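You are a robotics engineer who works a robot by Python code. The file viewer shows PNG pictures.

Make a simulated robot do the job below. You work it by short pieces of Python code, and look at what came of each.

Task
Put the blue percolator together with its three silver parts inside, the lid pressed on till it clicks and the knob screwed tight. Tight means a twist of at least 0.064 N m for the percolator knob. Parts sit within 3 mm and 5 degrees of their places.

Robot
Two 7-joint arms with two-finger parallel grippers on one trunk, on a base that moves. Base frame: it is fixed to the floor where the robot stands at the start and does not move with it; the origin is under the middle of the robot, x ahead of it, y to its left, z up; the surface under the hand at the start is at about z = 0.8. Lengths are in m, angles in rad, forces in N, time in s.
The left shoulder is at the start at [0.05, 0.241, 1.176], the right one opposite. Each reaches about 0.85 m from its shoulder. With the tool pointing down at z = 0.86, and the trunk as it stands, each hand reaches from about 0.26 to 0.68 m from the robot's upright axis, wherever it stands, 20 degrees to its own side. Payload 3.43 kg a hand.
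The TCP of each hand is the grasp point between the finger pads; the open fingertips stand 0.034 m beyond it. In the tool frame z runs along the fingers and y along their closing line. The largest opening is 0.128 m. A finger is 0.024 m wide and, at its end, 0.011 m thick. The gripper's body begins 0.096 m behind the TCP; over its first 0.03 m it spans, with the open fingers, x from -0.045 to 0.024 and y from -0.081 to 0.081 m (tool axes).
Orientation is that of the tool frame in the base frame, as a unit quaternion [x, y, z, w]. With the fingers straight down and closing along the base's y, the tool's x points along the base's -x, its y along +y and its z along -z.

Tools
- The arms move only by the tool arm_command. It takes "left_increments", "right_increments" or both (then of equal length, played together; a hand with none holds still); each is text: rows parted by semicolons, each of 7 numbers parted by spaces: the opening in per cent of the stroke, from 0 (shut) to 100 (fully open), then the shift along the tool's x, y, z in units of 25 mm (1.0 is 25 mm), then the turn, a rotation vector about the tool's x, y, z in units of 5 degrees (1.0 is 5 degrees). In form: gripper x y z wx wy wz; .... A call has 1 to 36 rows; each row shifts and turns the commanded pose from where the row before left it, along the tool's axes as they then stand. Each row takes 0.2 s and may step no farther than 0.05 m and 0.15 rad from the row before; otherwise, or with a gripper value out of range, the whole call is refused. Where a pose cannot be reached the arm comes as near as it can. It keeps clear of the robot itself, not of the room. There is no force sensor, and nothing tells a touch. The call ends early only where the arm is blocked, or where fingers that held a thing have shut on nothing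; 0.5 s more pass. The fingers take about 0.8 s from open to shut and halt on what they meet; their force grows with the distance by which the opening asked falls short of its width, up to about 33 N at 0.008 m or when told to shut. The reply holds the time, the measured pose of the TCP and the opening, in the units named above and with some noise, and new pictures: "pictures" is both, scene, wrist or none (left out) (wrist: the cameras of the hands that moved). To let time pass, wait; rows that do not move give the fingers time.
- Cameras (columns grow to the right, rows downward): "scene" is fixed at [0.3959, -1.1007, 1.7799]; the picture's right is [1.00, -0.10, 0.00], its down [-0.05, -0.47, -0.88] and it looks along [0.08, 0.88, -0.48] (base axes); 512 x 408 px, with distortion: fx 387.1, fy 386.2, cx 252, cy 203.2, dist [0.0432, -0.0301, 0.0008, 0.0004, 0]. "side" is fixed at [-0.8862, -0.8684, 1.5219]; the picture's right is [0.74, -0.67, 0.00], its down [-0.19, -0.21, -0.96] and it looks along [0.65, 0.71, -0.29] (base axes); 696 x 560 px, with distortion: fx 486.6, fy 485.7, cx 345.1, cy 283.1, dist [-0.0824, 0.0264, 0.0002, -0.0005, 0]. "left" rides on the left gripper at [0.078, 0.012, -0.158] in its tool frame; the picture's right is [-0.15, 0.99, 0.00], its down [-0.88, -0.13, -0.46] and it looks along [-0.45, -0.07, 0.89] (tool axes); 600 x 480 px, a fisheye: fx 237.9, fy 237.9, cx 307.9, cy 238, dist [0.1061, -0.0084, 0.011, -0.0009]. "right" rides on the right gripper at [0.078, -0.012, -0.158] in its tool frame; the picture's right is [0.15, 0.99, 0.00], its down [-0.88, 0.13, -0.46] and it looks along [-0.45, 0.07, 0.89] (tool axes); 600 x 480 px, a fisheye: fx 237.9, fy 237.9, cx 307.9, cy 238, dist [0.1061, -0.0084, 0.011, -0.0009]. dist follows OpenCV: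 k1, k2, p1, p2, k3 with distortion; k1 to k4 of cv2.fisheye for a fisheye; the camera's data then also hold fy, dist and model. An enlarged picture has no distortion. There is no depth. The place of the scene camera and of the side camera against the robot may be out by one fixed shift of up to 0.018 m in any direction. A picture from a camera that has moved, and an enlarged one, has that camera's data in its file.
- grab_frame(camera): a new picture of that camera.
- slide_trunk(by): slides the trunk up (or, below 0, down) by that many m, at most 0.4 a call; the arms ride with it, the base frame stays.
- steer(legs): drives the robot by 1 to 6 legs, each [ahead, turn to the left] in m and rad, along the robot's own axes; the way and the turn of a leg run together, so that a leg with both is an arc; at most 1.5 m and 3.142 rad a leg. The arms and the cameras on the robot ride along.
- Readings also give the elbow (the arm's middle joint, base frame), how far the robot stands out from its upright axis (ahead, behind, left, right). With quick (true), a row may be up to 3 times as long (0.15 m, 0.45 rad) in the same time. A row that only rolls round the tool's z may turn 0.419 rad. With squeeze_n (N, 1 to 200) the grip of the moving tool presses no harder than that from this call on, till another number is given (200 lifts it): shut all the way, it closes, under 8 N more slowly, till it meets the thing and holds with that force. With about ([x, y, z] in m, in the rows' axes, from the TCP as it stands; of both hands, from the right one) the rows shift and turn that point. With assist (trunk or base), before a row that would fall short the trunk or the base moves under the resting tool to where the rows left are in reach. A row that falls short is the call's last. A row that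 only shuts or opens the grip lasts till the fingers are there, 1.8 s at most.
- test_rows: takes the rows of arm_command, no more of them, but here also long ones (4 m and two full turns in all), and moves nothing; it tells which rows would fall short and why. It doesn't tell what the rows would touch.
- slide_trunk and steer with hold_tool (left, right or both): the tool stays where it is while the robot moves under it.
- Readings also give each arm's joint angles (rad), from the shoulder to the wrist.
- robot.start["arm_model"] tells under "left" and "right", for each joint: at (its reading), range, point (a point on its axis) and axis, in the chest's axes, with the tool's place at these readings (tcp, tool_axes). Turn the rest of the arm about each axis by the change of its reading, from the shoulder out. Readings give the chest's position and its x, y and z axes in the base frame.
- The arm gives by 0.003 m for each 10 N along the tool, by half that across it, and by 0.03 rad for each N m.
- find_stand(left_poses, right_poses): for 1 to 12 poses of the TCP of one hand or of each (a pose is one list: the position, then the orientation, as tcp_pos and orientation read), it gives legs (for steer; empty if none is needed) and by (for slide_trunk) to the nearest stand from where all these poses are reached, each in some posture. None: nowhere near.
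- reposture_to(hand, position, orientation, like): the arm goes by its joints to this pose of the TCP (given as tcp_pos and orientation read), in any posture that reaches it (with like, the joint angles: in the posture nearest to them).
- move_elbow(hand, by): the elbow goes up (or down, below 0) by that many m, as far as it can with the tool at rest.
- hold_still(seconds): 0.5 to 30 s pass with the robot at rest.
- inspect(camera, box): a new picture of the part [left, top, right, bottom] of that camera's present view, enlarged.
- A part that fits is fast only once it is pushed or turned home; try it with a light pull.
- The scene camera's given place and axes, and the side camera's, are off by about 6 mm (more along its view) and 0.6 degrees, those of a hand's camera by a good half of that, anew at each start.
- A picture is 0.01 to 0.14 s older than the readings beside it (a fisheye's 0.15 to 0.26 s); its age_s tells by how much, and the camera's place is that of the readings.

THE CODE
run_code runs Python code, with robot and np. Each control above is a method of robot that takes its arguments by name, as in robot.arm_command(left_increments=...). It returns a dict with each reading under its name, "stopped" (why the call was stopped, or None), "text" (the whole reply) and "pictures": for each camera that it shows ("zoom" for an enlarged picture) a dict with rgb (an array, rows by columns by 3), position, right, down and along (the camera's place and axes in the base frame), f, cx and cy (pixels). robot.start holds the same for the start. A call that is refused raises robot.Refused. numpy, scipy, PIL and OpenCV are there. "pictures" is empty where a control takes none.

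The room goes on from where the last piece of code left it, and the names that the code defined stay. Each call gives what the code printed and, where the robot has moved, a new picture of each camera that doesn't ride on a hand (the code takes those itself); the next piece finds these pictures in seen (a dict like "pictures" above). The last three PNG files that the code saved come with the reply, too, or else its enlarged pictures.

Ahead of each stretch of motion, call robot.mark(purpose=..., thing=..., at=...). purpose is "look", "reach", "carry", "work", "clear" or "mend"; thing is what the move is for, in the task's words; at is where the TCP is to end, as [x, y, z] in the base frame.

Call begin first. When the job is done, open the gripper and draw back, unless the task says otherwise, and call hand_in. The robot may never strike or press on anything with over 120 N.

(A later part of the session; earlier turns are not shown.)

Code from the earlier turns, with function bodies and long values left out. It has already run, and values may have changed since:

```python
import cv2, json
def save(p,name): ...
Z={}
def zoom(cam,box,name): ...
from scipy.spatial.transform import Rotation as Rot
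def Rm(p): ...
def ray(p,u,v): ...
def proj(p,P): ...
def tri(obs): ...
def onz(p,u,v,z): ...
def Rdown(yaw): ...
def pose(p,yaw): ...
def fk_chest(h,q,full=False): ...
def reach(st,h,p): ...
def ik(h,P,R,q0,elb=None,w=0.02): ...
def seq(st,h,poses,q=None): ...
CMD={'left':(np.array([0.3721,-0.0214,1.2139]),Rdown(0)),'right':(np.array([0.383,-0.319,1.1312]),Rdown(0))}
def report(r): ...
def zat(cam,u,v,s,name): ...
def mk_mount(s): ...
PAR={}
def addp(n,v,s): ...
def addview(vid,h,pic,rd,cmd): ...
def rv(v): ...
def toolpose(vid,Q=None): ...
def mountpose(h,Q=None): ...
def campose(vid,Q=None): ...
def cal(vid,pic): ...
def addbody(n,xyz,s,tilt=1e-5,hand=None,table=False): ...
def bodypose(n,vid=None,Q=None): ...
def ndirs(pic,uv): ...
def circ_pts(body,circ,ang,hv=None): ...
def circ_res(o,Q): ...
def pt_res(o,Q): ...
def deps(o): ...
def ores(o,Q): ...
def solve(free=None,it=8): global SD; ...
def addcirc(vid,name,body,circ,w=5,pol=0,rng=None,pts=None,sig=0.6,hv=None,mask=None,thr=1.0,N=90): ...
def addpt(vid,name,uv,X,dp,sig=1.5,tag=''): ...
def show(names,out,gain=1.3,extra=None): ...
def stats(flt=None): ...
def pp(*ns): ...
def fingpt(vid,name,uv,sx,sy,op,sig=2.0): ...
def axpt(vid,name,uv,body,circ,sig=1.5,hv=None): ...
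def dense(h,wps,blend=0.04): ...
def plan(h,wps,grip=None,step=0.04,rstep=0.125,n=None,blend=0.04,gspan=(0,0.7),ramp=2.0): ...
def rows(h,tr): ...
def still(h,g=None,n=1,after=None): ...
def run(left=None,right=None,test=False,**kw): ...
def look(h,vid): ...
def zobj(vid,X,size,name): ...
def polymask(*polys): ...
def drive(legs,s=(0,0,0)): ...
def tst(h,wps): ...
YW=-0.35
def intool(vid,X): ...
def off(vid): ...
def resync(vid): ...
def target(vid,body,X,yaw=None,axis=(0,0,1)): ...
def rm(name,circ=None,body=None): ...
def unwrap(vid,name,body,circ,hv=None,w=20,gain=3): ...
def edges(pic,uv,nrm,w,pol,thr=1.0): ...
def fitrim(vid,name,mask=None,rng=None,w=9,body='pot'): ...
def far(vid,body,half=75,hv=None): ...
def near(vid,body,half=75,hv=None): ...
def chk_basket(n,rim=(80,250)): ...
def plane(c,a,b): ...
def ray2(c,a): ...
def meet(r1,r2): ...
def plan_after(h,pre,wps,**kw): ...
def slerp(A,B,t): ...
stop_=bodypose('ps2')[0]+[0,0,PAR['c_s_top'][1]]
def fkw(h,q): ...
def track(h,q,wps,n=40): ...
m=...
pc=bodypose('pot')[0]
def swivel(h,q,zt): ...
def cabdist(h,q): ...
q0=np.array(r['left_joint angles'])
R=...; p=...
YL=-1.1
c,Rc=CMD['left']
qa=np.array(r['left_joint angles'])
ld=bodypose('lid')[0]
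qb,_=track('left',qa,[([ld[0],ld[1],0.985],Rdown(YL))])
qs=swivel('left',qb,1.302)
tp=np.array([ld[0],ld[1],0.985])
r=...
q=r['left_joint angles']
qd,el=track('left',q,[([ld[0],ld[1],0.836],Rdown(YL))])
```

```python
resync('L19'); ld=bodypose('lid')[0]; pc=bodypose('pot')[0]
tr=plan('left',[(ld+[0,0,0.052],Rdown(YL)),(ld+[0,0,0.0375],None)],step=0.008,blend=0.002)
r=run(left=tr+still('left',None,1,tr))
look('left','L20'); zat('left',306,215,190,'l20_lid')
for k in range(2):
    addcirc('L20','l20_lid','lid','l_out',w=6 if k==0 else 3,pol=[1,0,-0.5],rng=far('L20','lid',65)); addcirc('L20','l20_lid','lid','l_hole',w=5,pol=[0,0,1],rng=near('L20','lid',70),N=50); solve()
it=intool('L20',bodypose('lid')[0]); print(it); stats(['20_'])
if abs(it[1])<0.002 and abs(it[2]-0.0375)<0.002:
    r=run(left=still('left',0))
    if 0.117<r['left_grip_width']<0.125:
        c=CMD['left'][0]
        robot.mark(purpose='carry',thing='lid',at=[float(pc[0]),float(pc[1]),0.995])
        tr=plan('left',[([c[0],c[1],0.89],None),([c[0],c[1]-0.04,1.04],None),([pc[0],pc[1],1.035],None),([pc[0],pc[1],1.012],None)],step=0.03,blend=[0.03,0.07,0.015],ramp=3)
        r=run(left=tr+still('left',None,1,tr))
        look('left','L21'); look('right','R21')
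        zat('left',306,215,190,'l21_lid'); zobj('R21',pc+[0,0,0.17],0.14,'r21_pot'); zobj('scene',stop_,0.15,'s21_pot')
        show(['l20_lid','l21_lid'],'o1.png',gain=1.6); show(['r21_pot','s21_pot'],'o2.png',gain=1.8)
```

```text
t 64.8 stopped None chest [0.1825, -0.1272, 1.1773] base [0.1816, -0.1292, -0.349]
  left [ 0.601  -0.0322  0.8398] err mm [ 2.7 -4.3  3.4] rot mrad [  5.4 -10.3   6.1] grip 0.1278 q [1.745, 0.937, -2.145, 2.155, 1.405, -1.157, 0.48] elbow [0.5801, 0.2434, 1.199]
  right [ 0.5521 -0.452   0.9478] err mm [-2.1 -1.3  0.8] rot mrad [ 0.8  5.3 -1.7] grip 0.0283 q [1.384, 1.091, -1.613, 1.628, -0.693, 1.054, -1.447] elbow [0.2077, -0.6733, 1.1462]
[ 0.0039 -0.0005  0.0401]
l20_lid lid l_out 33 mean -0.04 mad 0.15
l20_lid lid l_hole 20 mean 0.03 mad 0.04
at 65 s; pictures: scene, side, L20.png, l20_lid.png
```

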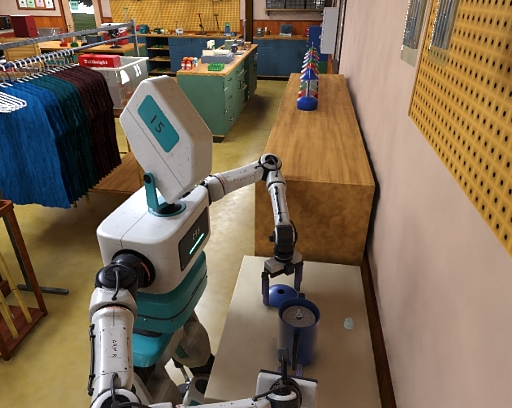

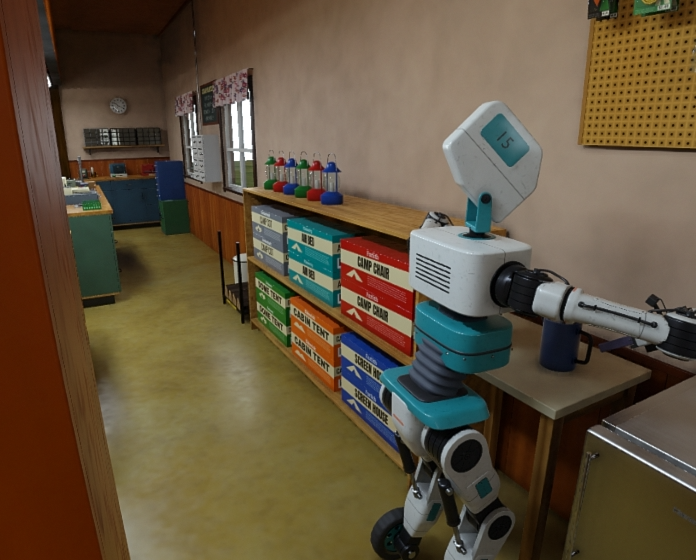

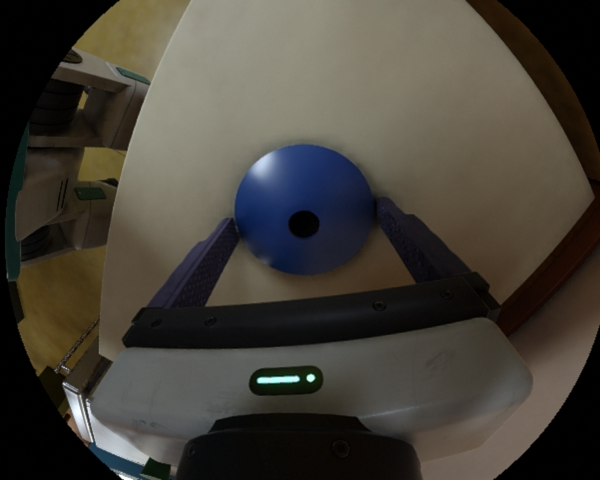

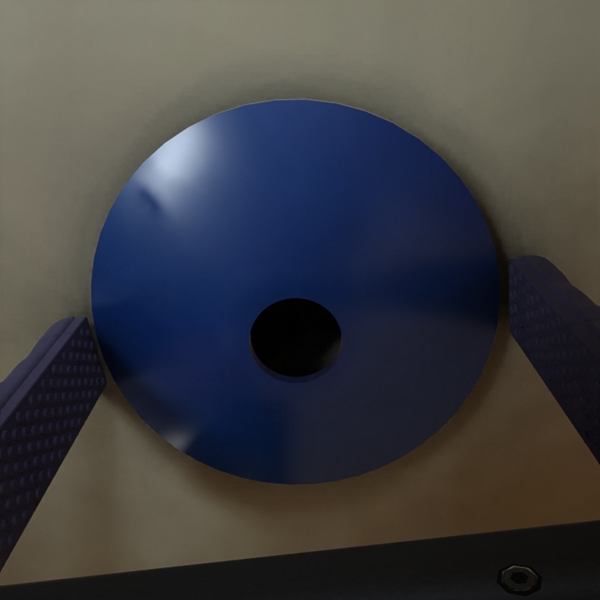

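```python
print(r['text']); print(cabdist('left',r['left_joint angles']))
zat('scene',265,168,85,'s20_elbow'); look('right','R20'); zobj('R20',[0.57,0.27,1.15],0.25,'r20_elbow'); zobj('side',[0.57,0.27,1.17],0.25,'d20_elbow')
show(['s20_elbow','r20_elbow','d20_elbow'],'o1.png',gain=1.4)
```

```text
t: 64.8
left_tcp_pos: [0.601, -0.0322, 0.8398]
left_orientation: [0.52, 0.854, 0.005, 0.003]
left_grip_width: 0.1278
left_joint angles: [1.745, 0.937, -2.145, 2.155, 1.405, -1.157, 0.48]
left_elbow: [0.5801, 0.2434, 1.199]
right_tcp_pos: [0.5521, -0.452, 0.9478]
right_orientation: [0.713, 0.528, 0.369, -0.277]
right_grip_width: 0.0283
right_joint angles: [1.384, 1.091, -1.613, 1.628, -0.693, 1.054, -1.447]
right_elbow: [0.2077, -0.6733, 1.1462]
left joints allow a turn about the tool's z of: [3.491, -2.443]
trunk travel left (down, up): [-0.347, 0.054]
robot x, y, heading: [0.1816, -0.1292, -0.349]
stands out: [0.529, 0.28, 0.548, 0.57]
chest position: [0.1825, -0.1272, 1.1773]
chest axes: [[0.9395, -0.3426, 0.0011], [0.3426, 0.9395, 0.0025], [-0.0019, -0.0019, 1.0]]
0.07236615653118936
at 65 s; pictures: r20_elbow.png, d20_elbow.png, o1.png
```

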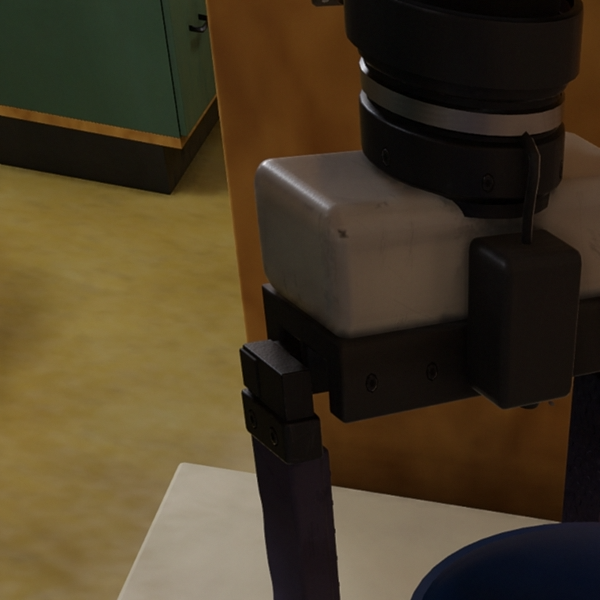

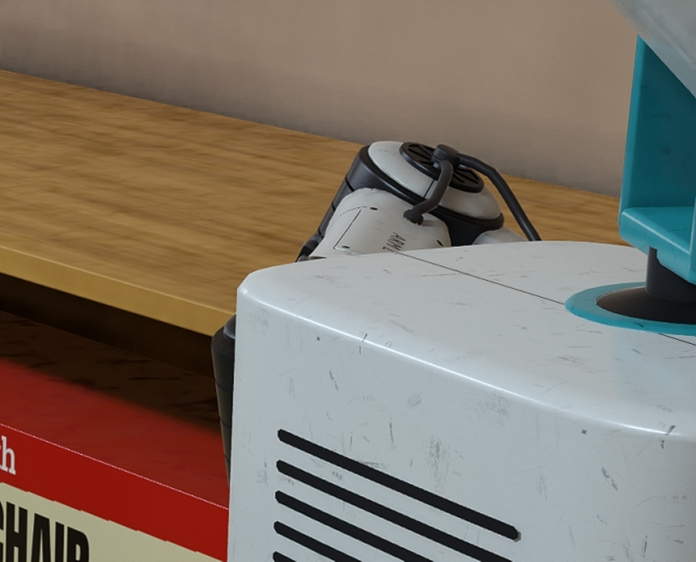

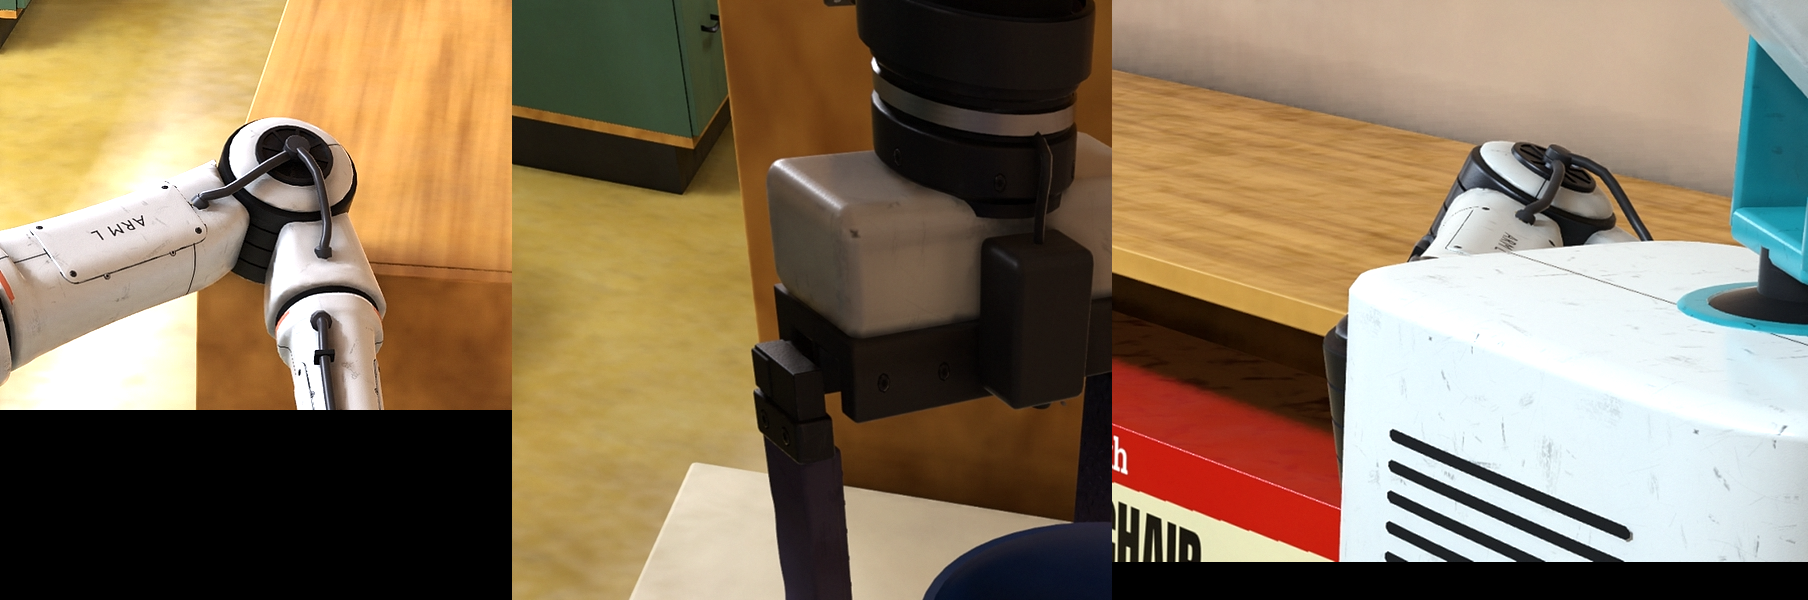

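```python
rm('l20_lid'); solve()
c=CMD['left'][0]
robot.mark(purpose='mend',thing='left elbow off the cabinet edge, at the lid',at=[float(x) for x in c])
r=robot.move_elbow(hand='left',by=0.05); report(r); print(r['chest axes'],cabdist('left',r['left_joint angles'])); print(r['text'][-300:])
look('left','L20b'); zat('left',306,215,190,'l20_lid')
addbody('lid2',list(PAR['b_lid'][:2])+[0],[0.002,0.002,1e-5],table=True)
zobj('scene',ld+[0,0,0.02],0.2,'s20_lid')
for k in range(3):
    addcirc('L20b','l20_lid','lid2','l_out',w=12 if k==0 else 3,pol=[1,0,-0.5],rng=far('L20b','lid',65)); addcirc('L20b','l20_lid','lid2','l_hole',w=10 if k==0 else 4,pol=[0,0,1],rng=near('L20b','lid',70),N=50)
    addcirc('scene','s20_lid','lid2','l_out',w=4,pol=[1,0,-0.5],rng=[(50,150)]); solve()
it=intool('L20b',bodypose('lid2')[0]); print(it); stats(['20_']); pp('b_lid','b_lid2'); print((Rot.from_matrix(toolpose('L20b')[1])*Rdown(YL).inv()).as_rotvec())
show(['l20_lid','s20_lid'],'o1.png')
```

```text
t 65.8 stopped None chest [0.1834, -0.1256, 1.1762] base [0.1815, -0.1293, -0.349]
  left [ 0.5975 -0.0291  0.8375] err mm [-0.8 -1.2  1.1] rot mrad [2.8 0.7 6.1] grip 0.1278 q [1.962, 0.817, -2.426, 2.159, 1.485, -0.963, 0.511] elbow [0.585, 0.2144, 1.2457]
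  right [ 0.5521 -0.45    0.9476] err mm [-2.1  0.7  0.6] rot mrad [-0.5  5.6 -4.9] grip 0.0283 q [1.386, 1.093, -1.613, 1.63, -0.693, 1.056, -1.445] elbow [0.2077, -0.6733, 1.1462]
[[0.9395, -0.3425, 0.0001], [0.3425, 0.9395, 0.0002], [-0.0001, -0.0002, 1.0]] 0.12349246930317342
ht_elbow: [0.2077, -0.6733, 1.1462]
trunk travel left (down, up): [-0.347, 0.054]
robot x, y, heading: [0.1815, -0.1293, -0.349]
stands out: [0.53, 0.28, 0.529, 0.569]
chest position: [0.1834, -0.1256, 1.1762]
chest axes: [[0.9395, -0.3425, 0.0001], [0.3425, 0.9395, 0.0002], [-0.0001, -0.0002, 1.0]]
[0.001  0.0003 0.0374]
l20_lid lid2 l_out 33 mean 0.09 mad 0.10
l20_lid lid2 l_hole 20 mean 0.06 mad 0.06
s20_lid lid2 l_out 21 mean -0.01 mad 0.09
b_lid [598.24 -27.92   0.     0.     0.  ] +- [0.28 0.24 0.01 0.01 0.01]
b_lid2 [597.95 -28.14   0.     0.     0.  ] +- [0.39 0.31 0.01 0.01 0.01]
[ 0.0031 -0.0002  0.0058]
at 66 s; pictures: scene, side, l20_lid.png, s20_lid.png, o1.png
```

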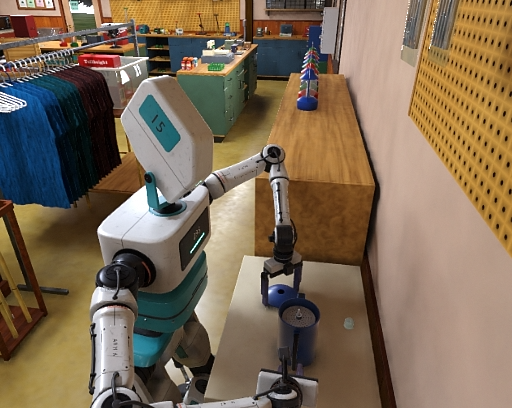

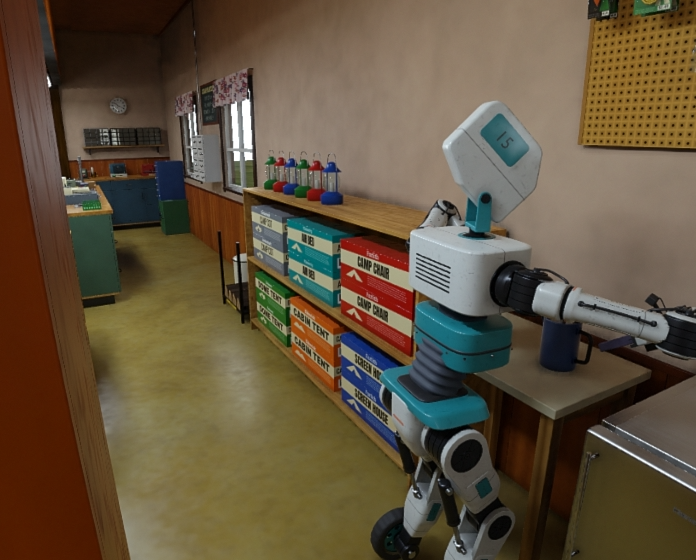

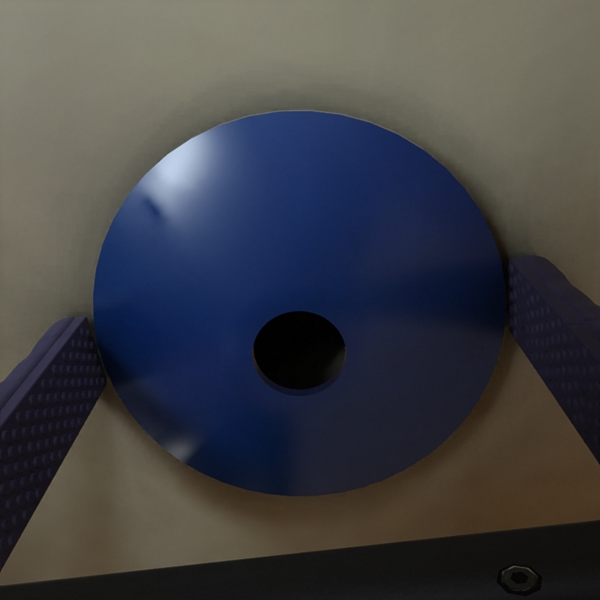

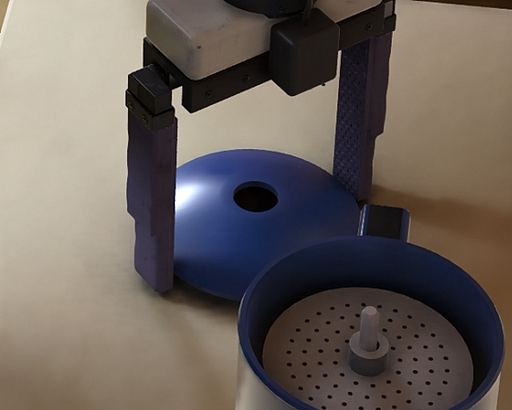

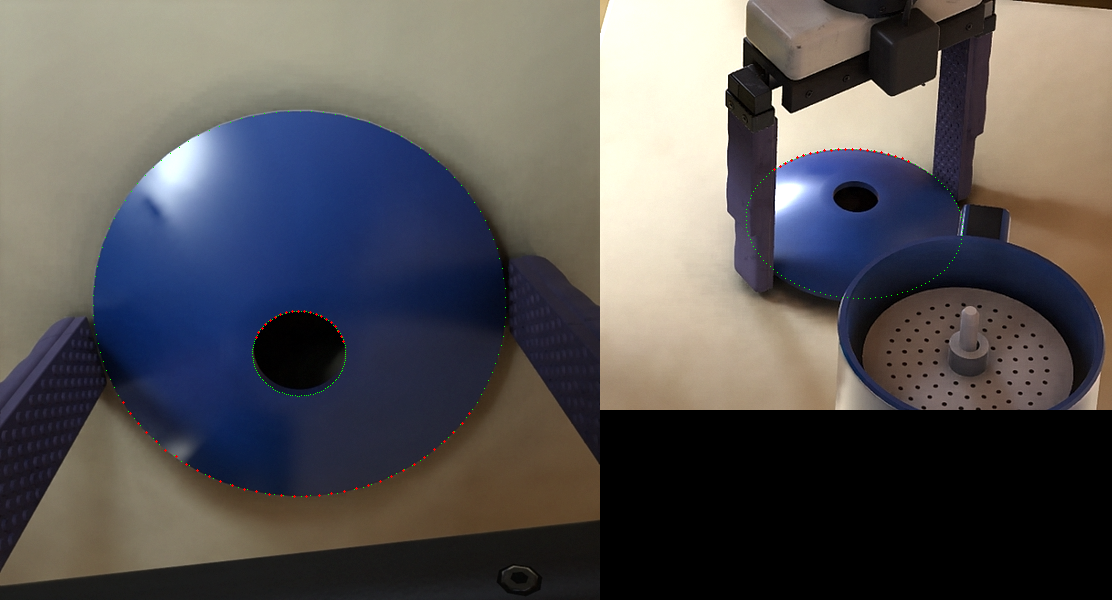

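```python
resync('L20b'); pc=bodypose('pot')[0]; c=CMD['left'][0]
robot.mark(purpose='reach',thing='lid',at=[float(x) for x in c])
r=run(left=still('left',0))
if 0.117<r['left_grip_width']<0.125:
    robot.mark(purpose='carry',thing='lid',at=[float(pc[0]),float(pc[1]),0.995])
    tr=plan('left',[([c[0],c[1],0.87],None),([c[0],c[1]-0.05,1.04],Rdown(YL)),([pc[0],pc[1],1.035],None),([pc[0],pc[1],1.012],None)],step=0.03,blend=[0.03,0.07,0.015],ramp=2.5)
    r=run(left=tr+still('left',None,1,tr))
    look('left','L21'); look('right','R21')
    zat('left',306,215,190,'l21_lid'); zobj('R21',pc+[0,0,0.17],0.14,'r21_pot'); zobj('scene',stop_,0.15,'s21_pot')
    show(['l21_lid'],'o1.png',gain=1.6); show(['r21_pot','s21_pot'],'o2.png',gain=1.8)
```

```text
t 66.7 stopped None chest [0.1835, -0.1254, 1.1763] base [0.1815, -0.1293, -0.349]
  left [ 0.5993 -0.0298  0.8369] err mm [ 1.1 -0.6  0.6] rot mrad [-0.4  0.9  0.3] grip 0.1194 q [1.96, 0.817, -2.423, 2.157, 1.489, -0.967, 0.506] elbow [0.585, 0.2144, 1.2457]
  right [ 0.5522 -0.4498  0.9473] err mm [-2.   0.9  0.3] rot mrad [-0.5  5.6 -4.9] grip 0.0283 q [1.386, 1.093, -1.613, 1.63, -0.693, 1.056, -1.445] elbow [0.2077, -0.6733, 1.1462]
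t 70.5 stopped None chest [0.1836, -0.1254, 1.1767] base [0.1815, -0.1293, -0.349]
  left [ 0.607  -0.2709  1.0123] err mm [-1.   0.   0.3] rot mrad [ 2.7  0.7 -2.8] grip 0.1193 q [2.002, 0.194, -1.888, 1.539, 2.009, -1.379, 0.48] elbow [0.5932, 0.0239, 1.2982]
  right [ 0.5522 -0.4498  0.9471] err mm [-2.   0.9  0.1] rot mrad [-0.5  5.6 -4.9] grip 0.0283 q [1.384, 1.091, -1.613, 1.628, -0.693, 1.054, -1.447] elbow [0.2067, -0.6728, 1.1486]
at 71 s; pictures: scene, side, s21_pot.png, o1.png, o2.png
```

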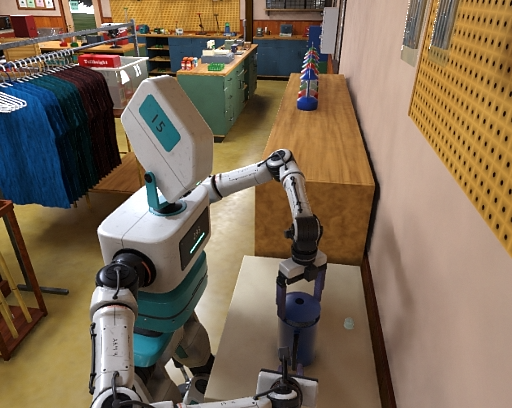

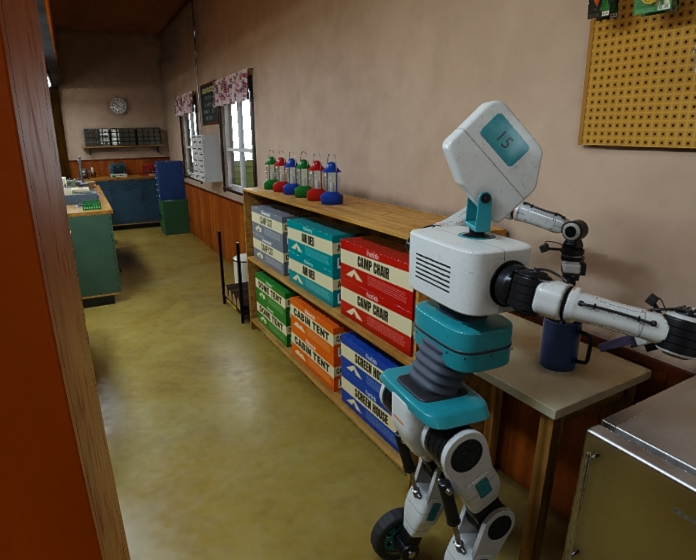

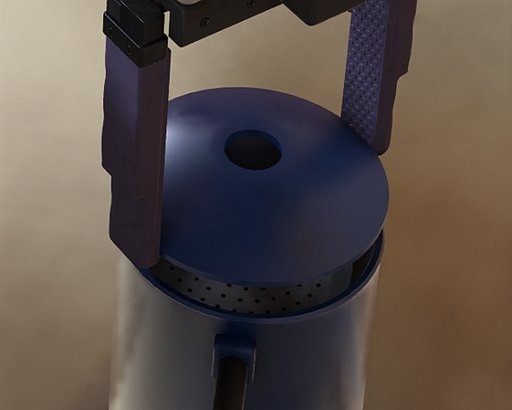

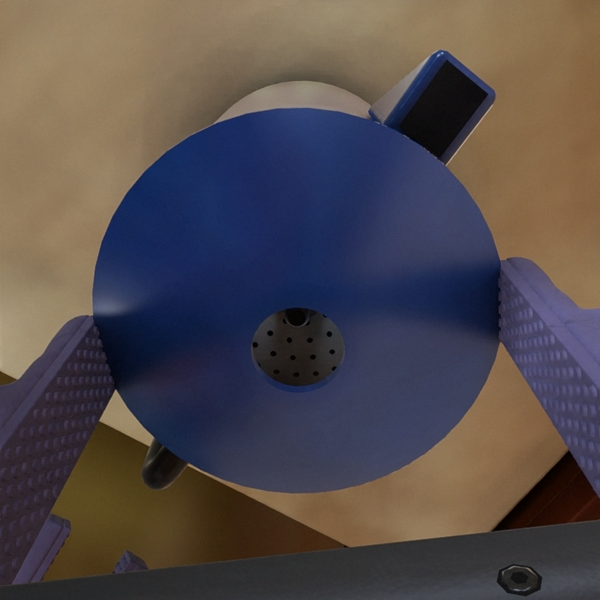

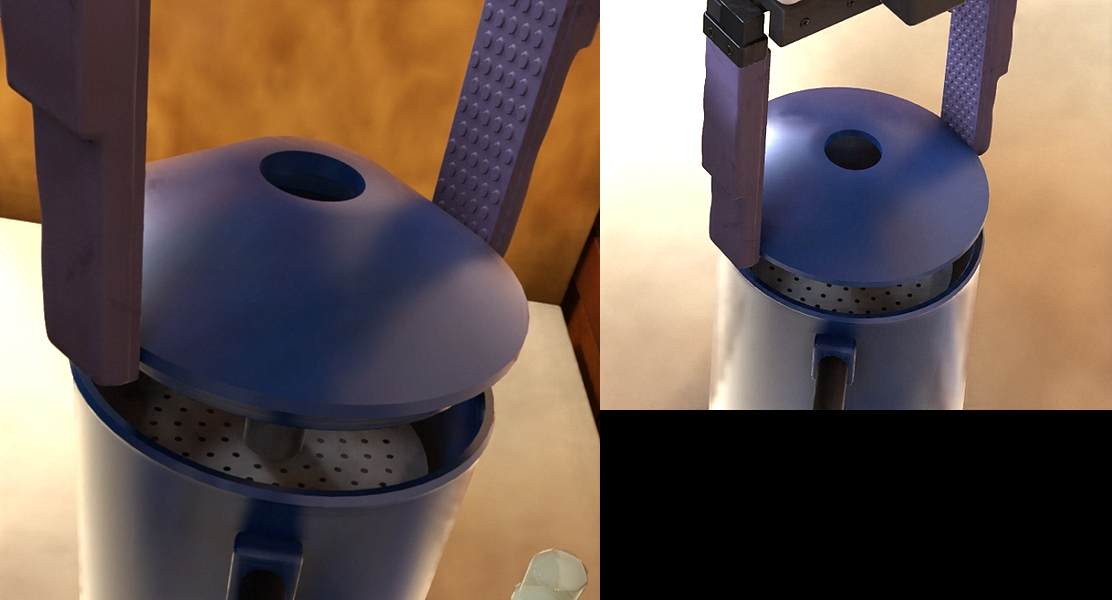

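```python
addbody('hl',[0.0015,0,0.0375],[0.002,0.0005,0.002],tilt=0.02,hand='left')
for k in range(2):
    addcirc('L21','l21_lid','hl','l_out',w=6 if k==0 else 3,pol=[1,0,-0.5],rng=far('L21','hl',65,'L21')); addcirc('L21','l21_lid','hl','l_hole',w=5,pol=[0,0,1],rng=near('L21','hl',70,'L21'),N=50)
    addcirc('L21','l21_lid','hl','l_low',w=5,pol=[1,0,-0.5],rng=[(100,180)]); solve()
fitrim('R21','r21_pot',rng=[(215,325)],w=5)
for k in range(3):
    w=7 if k==0 else 3
    addcirc('scene','s21_pot','hl','l_out',w=w,pol=[1,0,-0.5],rng=[(-15,10),(50,120)],hv='L21'); addcirc('scene','s21_pot','hl','l_hole',w=w,pol=[0,0,1],rng=near('scene','pot',70),hv='L21',N=40)
    addcirc('R21','r21_pot','hl','l_hole',w=w,pol=[0,0,1],rng=near('R21','pot',80),hv='L21',N=50); addcirc('R21','r21_pot','hl','l_out',w=w,pol=[1,0,-0.5],rng=[(-20,15)],hv='L21')
    if k: addcirc('R21','r21_pot','hl','l_low',w=w,pol=[0,0,-1],rng=[(225,300)],hv='L21')
    solve()
stats(['21_']); pp('b_hl','c_p_out','c_p_in')
p,R=bodypose('hl','L21'); print('lid-pot',p-bodypose('pot')[0],'axis',R[:,2],'off',off('L21'))
zobj('R21',pc+[-0.01,-0.055,0.172],0.07,'r21_skirt')
show(['l21_lid','r21_pot','s21_pot'],'o1.png',gain=1.8); show(['r21_skirt'],'o2.png',gain=3)
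for uv in [(330,429),(400,424)]: print('skirt r',np.linalg.norm((onz(cal('R21',Z['r21_pot']),*uv,p[2])-p)[:2]))
```

```text
no edges r21_pot l_hole
l21_lid hl l_out 33 mean 0.12 mad 0.25
l21_lid hl l_hole 18 mean -0.21 mad 0.82
l21_lid hl l_low 20 mean 0.03 mad 1.02
r21_pot pot p_in 19 mean -0.17 mad 0.29
s21_pot hl l_out 22 mean -0.10 mad 0.45
s21_pot hl l_hole 16 mean -0.15 mad 0.45
r21_pot hl l_hole 2 mean -0.00 mad 1.41
r21_pot hl l_out 5 mean 0.51 mad 1.02
r21_pot hl l_low 4 mean -0.10 mad 0.33
b_hl [ 1.73  0.1  37.99  1.37 -2.55] +- [0.23 0.13 0.51 2.32 2.75]
c_p_out [ 59.73 165.08] +- [0.15 0.32]
c_p_in [ 56.92 165.5 ] +- [0.04 0.16]
lid-pot [-0.0004  0.0023  0.1762] axis [ 0.0005 -0.0005  1.    ] off [0.0001 0.0005 0.0011]
skirt r 0.04935636187511712
skirt r 0.05041483718359164
at 71 s; pictures: r21_skirt.png, o1.png, o2.png
```

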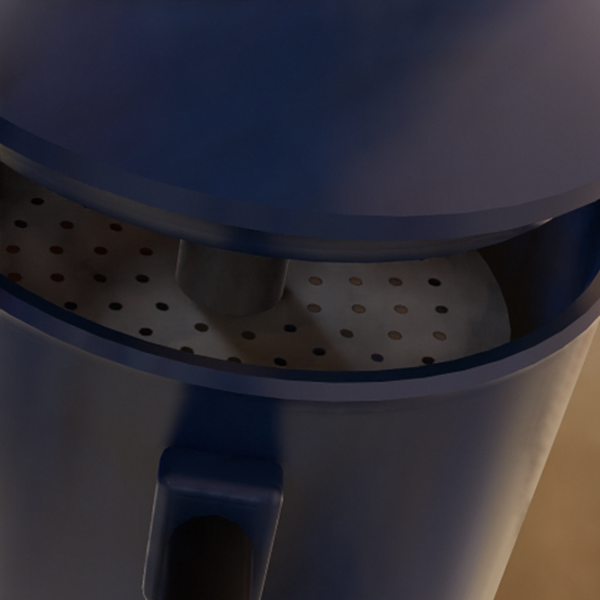

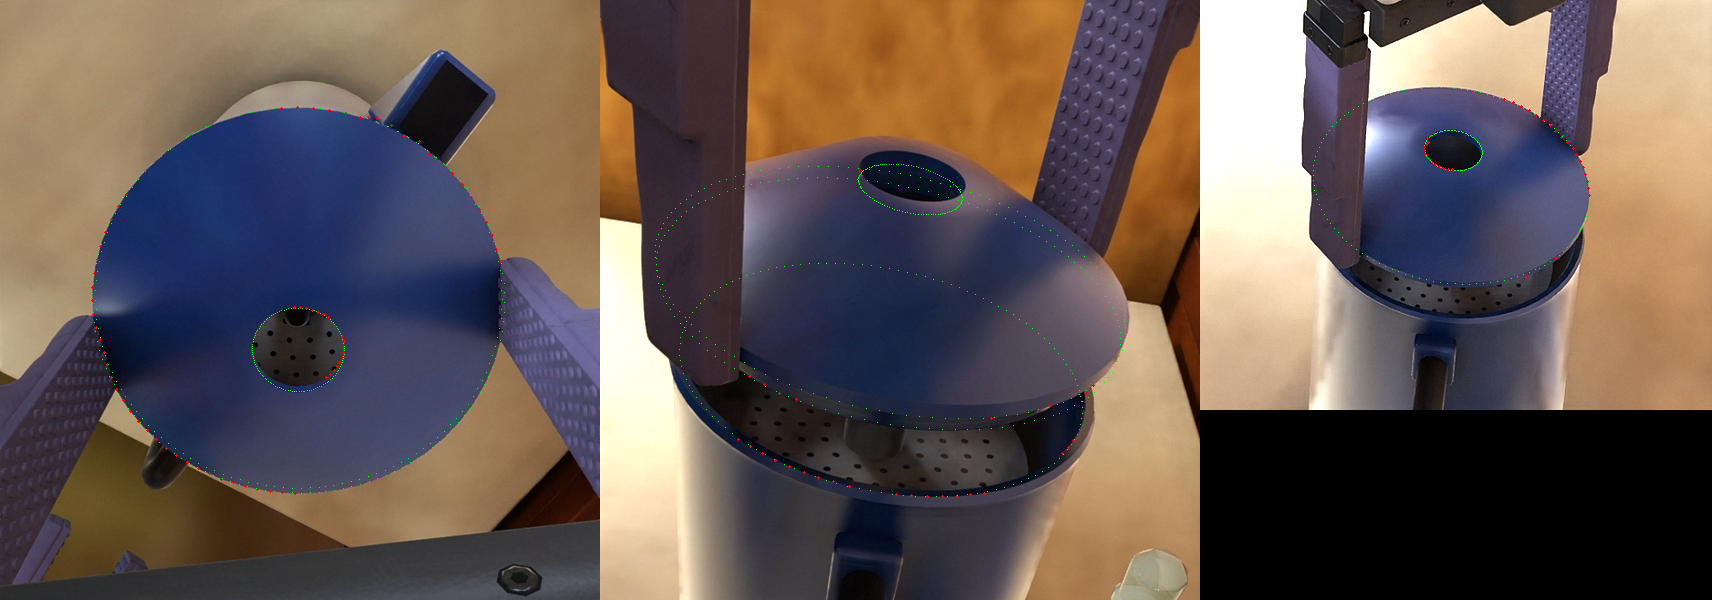

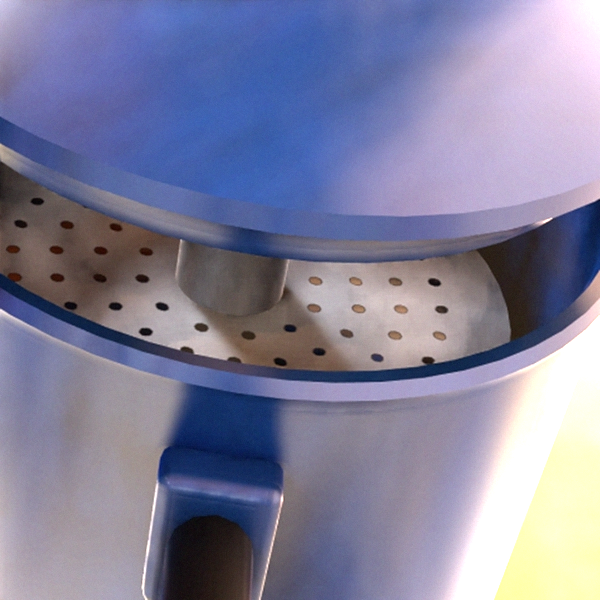

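```python
for n in ['l21_lid','r21_pot','s21_pot']: rm(n)
zat('left',304,222,70,'l21_hole')
axpt('L21','l21_lid',(298,349.5),'hl','l_hole',sig=1); axpt('R21','r21_pot',(312.5,175.5),'hl','l_hole',hv='L21',sig=1); axpt('scene','s21_pot',(253,150),'hl','l_hole',hv='L21',sig=1)
solve()
for k in range(3):
    w=5 if k==0 else 3
    addcirc('R21','r21_skirt','pot','p_in',w=w+2,pol=[0,0,1],rng=[(200,325)],sig=1)
    addcirc('L21','l21_lid','hl','l_out',w=w,pol=[1,0,-0.5],rng=far('L21','hl',65,'L21')); addcirc('L21','l21_lid','hl','l_hole',w=w,pol=[0,0,1],rng=near('L21','hl',70,'L21'),N=50)
    addcirc('L21','l21_lid','hl','l_low',w=w,pol=[1,0,-0.5],rng=[(100,180)])
    addcirc('scene','s21_pot','hl','l_out',w=w,pol=[1,0,-0.5],rng=[(-15,10),(55,120)],hv='L21'); addcirc('scene','s21_pot','hl','l_hole',w=3,pol=[0,0,1],rng=near('scene','pot',70),hv='L21',N=40)
    addcirc('R21','r21_pot','hl','l_hole',w=w,pol=[1,0,0],hv='L21',N=50); addcirc('R21','r21_pot','hl','l_out',w=w,pol=[1,0,-0.5],rng=[(-20,15)],hv='L21')
    solve()
stats(['21_']); pp('b_hl','v_R21','v_L21')
p,R=bodypose('hl','L21'); print('lid-pot',p-bodypose('pot')[0],'axis',R[:,2],'off',off('L21'))
print('stem tip predicted',proj(cal('L21',Z['l21_hole']),bodypose('ps4')[0]+[0,0,PAR['c_s_top'][1]]))
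show(['l21_hole','r21_pot','r21_skirt'],'o1.png',gain=2.2)
for uv in [(330,429),(400,424)]: print('skirt r',np.linalg.norm((onz(cal('R21',Z['r21_pot']),*uv,p[2])-p)[:2]))
```

```text
no edges r21_pot l_out
r21_skirt pot p_in 14 mean 0.07 mad 0.79
l21_lid hl l_out 32 mean 0.06 mad 0.26
l21_lid hl l_hole 16 mean 0.06 mad 0.67
l21_lid hl l_low 19 mean -0.05 mad 1.01
s21_pot hl l_out 18 mean 0.04 mad 0.13
s21_pot hl l_hole 15 mean -0.17 mad 0.21
r21_pot hl l_hole 50 mean 0.04 mad 0.05
r21_pot hl l_out 3 mean -0.31 mad 0.31
l21_lid hll_hole [-0.4  1.4]
r21_pot hll_hole [-0.1 -0.3]
s21_pot hll_hole [-0.7 -0.7]
b_hl [ 1.69  0.13 37.76 -1.4  -5.53] +- [0.23 0.13 0.51 2.32 2.61]
v_R21 [-0.25  0.1  -0.61 -0.51  0.16  0.3 ] +- [0.35 0.44 0.37 1.38 1.43 1.38]
v_L21 [ 0.33  0.41  0.84 -0.55  0.95 -0.01] +- [0.22 0.35 0.35 1.41 1.44 1.5 ]
lid-pot [-0.0007  0.0019  0.1766] axis [-0.0038  0.0025  1.    ] off [-0.0001  0.0003  0.0014]
stem tip predicted [[301.7213 264.8879]]
skirt r 0.052944936435774075
skirt r 0.053173298855263236
at 71 s; pictures: l21_hole.png, o1.png
```

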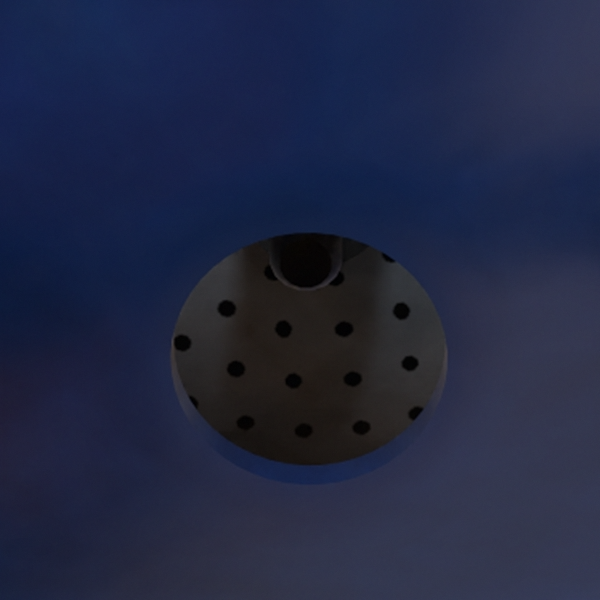

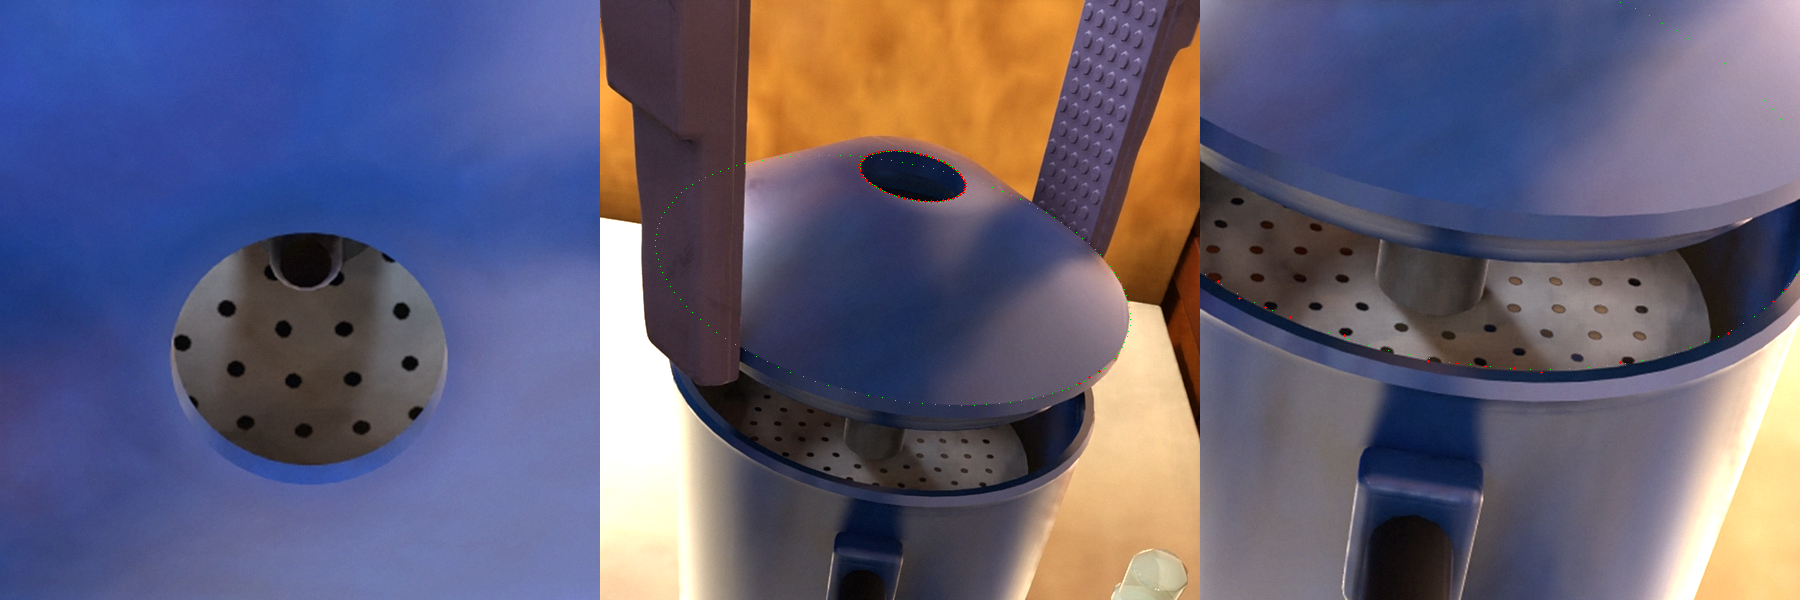

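```python
rm('r21_skirt'); addcirc('R21','r21_skirt','pot','p_in',w=4,pol=[-1,0,0],rng=[(225,285)],sig=1,thr=3)
addcirc('L21','l21_lid','pot','p_bot',w=5,pol=0,rng=[(95,140)],sig=1.5); rm('l21_lid','l_hole'); addcirc('L21','l21_hole','hl','l_hole',w=6,pol=[-1,0,1],rng=near('L21','hl',70,'L21'),N=50,sig=1)
rm('l21_lid','p_bot'); solve()
p,R=bodypose('hl','L21'); pc=bodypose('pot')[0]; print('lid-pot',p-pc,'axis',R[:,2])
resync('L21'); zs=PAR['c_p_in'][1]-PAR['c_l_low'][1]
PS,RS=target('L21','hl',pc+[0,0,zs]); print(PS,zs)
robot.mark(purpose='work',thing='lid',at=[float(x) for x in PS])
tr=[(PS+[0,0,dz],RS,0.) for dz in (0.014,0.010,0.006,0.003,0.0,-0.002,-0.004,-0.006,-0.006)]
r=run(left=tr)
def lidlook(n):
    look('left','L%d'%n); look('right','R%d'%n)
    zat('left',306,215,190,'l%d_lid'%n); zat('left',304,222,70,'l%d_hole'%n); zoom('right',[258,30,388,160],'r%d_pot'%n); zoom('right',[280,70,350,140],'r%d_gap'%n); zoom('right',[270,140,360,230],'r%d_foot'%n); zoom('scene',[258,280,343,348],'s%d_pot'%n)
    show(['l%d_lid'%n,'r%d_pot'%n],'o1.png',gain=1.8); show(['r%d_gap'%n,'s%d_pot'%n],'o2.png',gain=2.2)
lidlook(22)
```

```text
lid-pot [-0.0007  0.0016  0.1769] axis [-0.0007  0.0024  1.    ]
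[ 0.6086 -0.2727  0.9951] 0.15847556996528914
t 72.4 stopped None chest [0.1831, -0.1262, 1.1763] base [0.1815, -0.1293, -0.349]
  left [ 0.6076 -0.2727  0.9969] err mm [-1.   0.   7.8] rot mrad [-3.6 -3.1 -1.1] grip 0.1193 q [1.967, 0.187, -1.901, 1.539, 1.976, -1.349, 0.489] elbow [0.5981, 0.0205, 1.2881]
  right [ 0.5524 -0.4501  0.9469] err mm [-1.8  0.6 -0.1] rot mrad [-0.7  4.3 -2.5] grip 0.0283 q [1.384, 1.091, -1.614, 1.628, -0.693, 1.054, -1.449] elbow [0.2067, -0.6728, 1.1486]
at 72 s; pictures: scene, side, s22_pot.png, o1.png, o2.png
```

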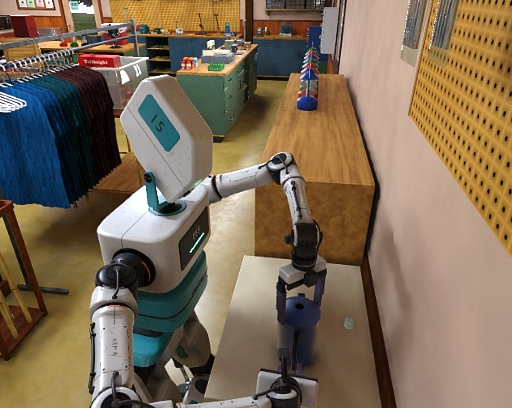

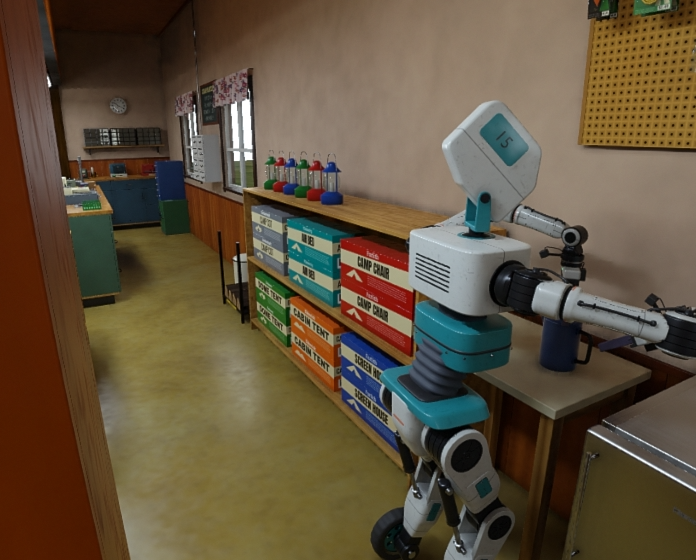

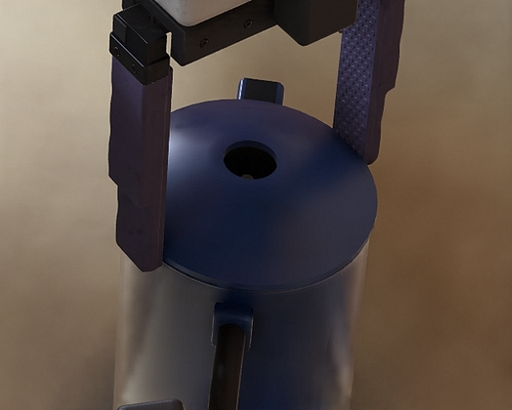

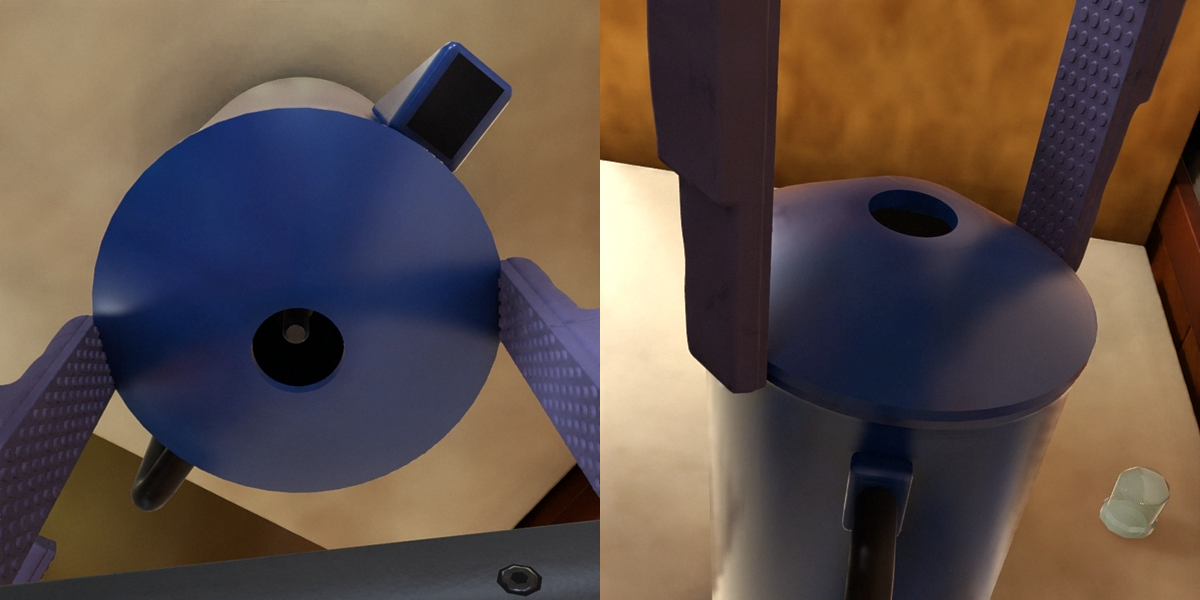

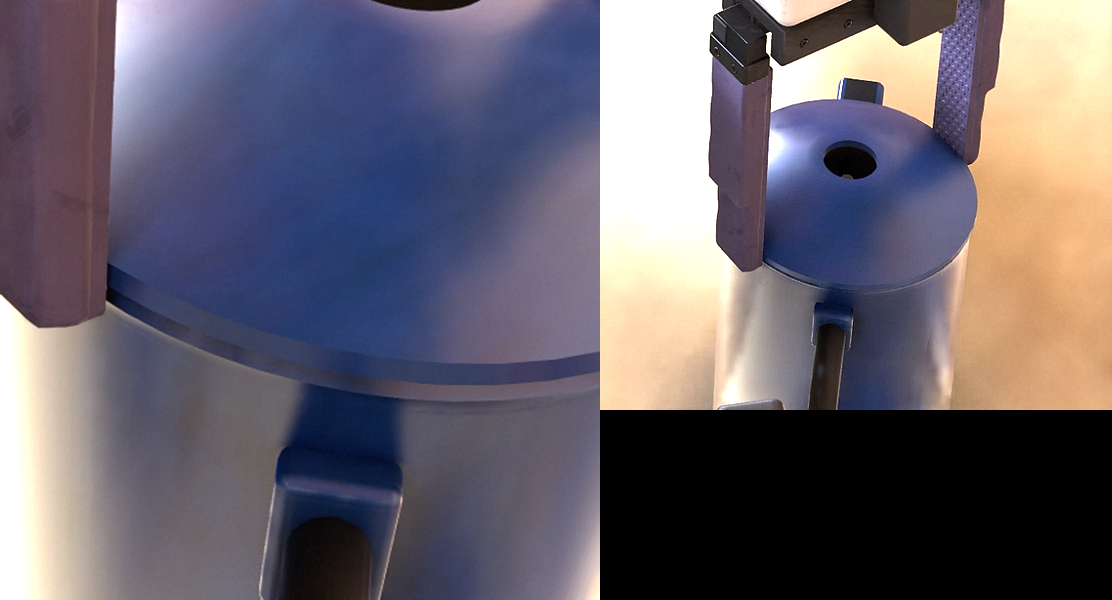

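```python
def warp_to(a,b):
    A,B=Z[a],Z[b]; s=B['f']/A['f']; M=np.array([[s,0,B['cx']-s*A['cx']],[0,s,B['cy']-s*A['cy']]]); return cv2.warpAffine(A['rgb'].astype(np.float32),M,B['rgb'].shape[1::-1],flags=cv2.INTER_CUBIC)
def shift(a,b,box,R_=25):
    A=warp_to(a,b); B=Z[b]['rgb'].astype(np.float32); l,t,r_,bt=box
    g=lambda I: np.sqrt(sum(cv2.Sobel(cv2.GaussianBlur(I,(0,0),1.2),cv2.CV_32F,dx,1-dx)**2 for dx in(0,1)).sum(2))**0.7
    A,B=g(A),np.pad(g(B),R_); res=cv2.matchTemplate(B[t:bt+2*R_,l:r_+2*R_],A[t:bt,l:r_],cv2.TM_CCOEFF_NORMED); _,mx,_,(x,y)=cv2.minMaxLoc(res)
    def sub(v): return 0.5*(v[0]-v[2])/(v[0]-2*v[1]+v[2]) if len(v)==3 else 0
    return np.round([x+sub(res[y,x-1:x+2])-R_,y+sub(res[y-1:y+2,x])-R_,mx],2)
print('mount shift right cam',shift('r21_skirt','r22_gap',(255,435,420,580)),shift('r19_pot','r22_gap',(255,435,420,560)),'scene',shift('s19_pot','s22_pot',(205,298,260,360)))
def fitlid(n,z0=0.159,rv_=None):
    b='pl%d'%n; addbody(b,list(PAR['b_pot'][:2])+[z0],[0.001,0.001,0.003],tilt=0.02,table=True); v=rv_ or 'R%d'%n
    for k in range(3):
        w=7 if k==0 else 3
        addcirc('scene','s%d_pot'%n,b,'l_out',w=w,pol=[1,0,-0.5],rng=[(-15,10),(45,60),(90,120)]); addcirc('scene','s%d_pot'%n,b,'l_hole',w=min(w,4),pol=[0,0,1],rng=near('scene','pot',70),N=40)
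        addcirc(v,'r%d_pot'%n,b,'l_hole',w=w,pol=[1,0,0],N=50); addcirc(v,'r%d_pot'%n,b,'l_out',w=w,pol=[1,0,-0.5],rng=[(-20,15)])
        solve(free=['b_'+b])
    stats(['%d_'%n]); print('lid-pot',bodypose(b)[0]-bodypose('pot')[0],'tilt',PAR['b_'+b][3:])
fitlid(22,rv_='R21'); print(zs)
```

```text
mount shift right cam [3.87 2.19 0.97] [4.08 2.65 0.86] scene [-0.09  0.07  0.96]
s22_pot pl22 l_out 19 mean -0.10 mad 0.30
s22_pot pl22 l_hole 16 mean -0.20 mad 0.39
r22_pot pl22 l_hole 50 mean -0.09 mad 0.47
r22_pot pl22 l_out 7 mean 0.29 mad 0.29
lid-pot [ 0.0003 -0.0001  0.159 ] tilt [ 0.0027 -0.0006]
0.15847556996528914
at 72 s; pictures: none, as the robot has not moved
```

```python
rm('s22_pot'); rm('r22_pot')
tr=[(PS+[0,0,dz],RS,0.) for dz in (-0.009,-0.012,-0.012)]
r=run(left=tr); lidlook(23)
def cmp(a,b):
    print('scene hole',shift('s%d_pot'%a,'s%d_pot'%b,(215,135,285,188)),'mount',shift('s%d_pot'%a,'s%d_pot'%b,(205,298,260,360)),'finger',shift('s%d_pot'%a,'s%d_pot'%b,(100,20,175,200)))
    print('right hole',shift('r%d_pot'%a,'r%d_pot'%b,(260,183,366,245)),'mount',shift('r%d_pot'%a,'r%d_pot'%b,(235,445,320,550)),'knob',shift('r%d_pot'%a,'r%d_pot'%b,(495,460,575,545)))
    print('left hole',shift('l%d_hole'%a,'l%d_hole'%b,(150,380,470,500)))
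cmp(22,23)
```

```text
t 73.1 stopped None chest [0.1828, -0.126, 1.1758] base [0.1815, -0.1293, -0.349]
  left [ 0.6081 -0.2738  0.9933] err mm [-0.5 -1.1 10.2] rot mrad [ -9.5  -8.8 -11.1] grip 0.1187 q [1.977, 0.185, -1.918, 1.548, 1.981, -1.33, 0.482] elbow [0.5954, 0.0181, 1.2907]
  right [ 0.5522 -0.4499  0.9471] err mm [-2.   0.8  0.1] rot mrad [-0.7  4.3 -2.5] grip 0.0283 q [1.384, 1.091, -1.613, 1.628, -0.693, 1.054, -1.447] elbow [0.2056, -0.6738, 1.1446]
scene hole [-0.07  1.14  0.98] mount [-0.02  0.02  0.99] finger [-1.89  3.68  0.95]
right hole [0.66 5.18 0.99] mount [1.26 1.49 0.95] knob [0.55 0.61 0.96]
left hole [0.68 3.12 0.98]
at 73 s; pictures: scene, side, s23_pot.png, o1.png, o2.png
```

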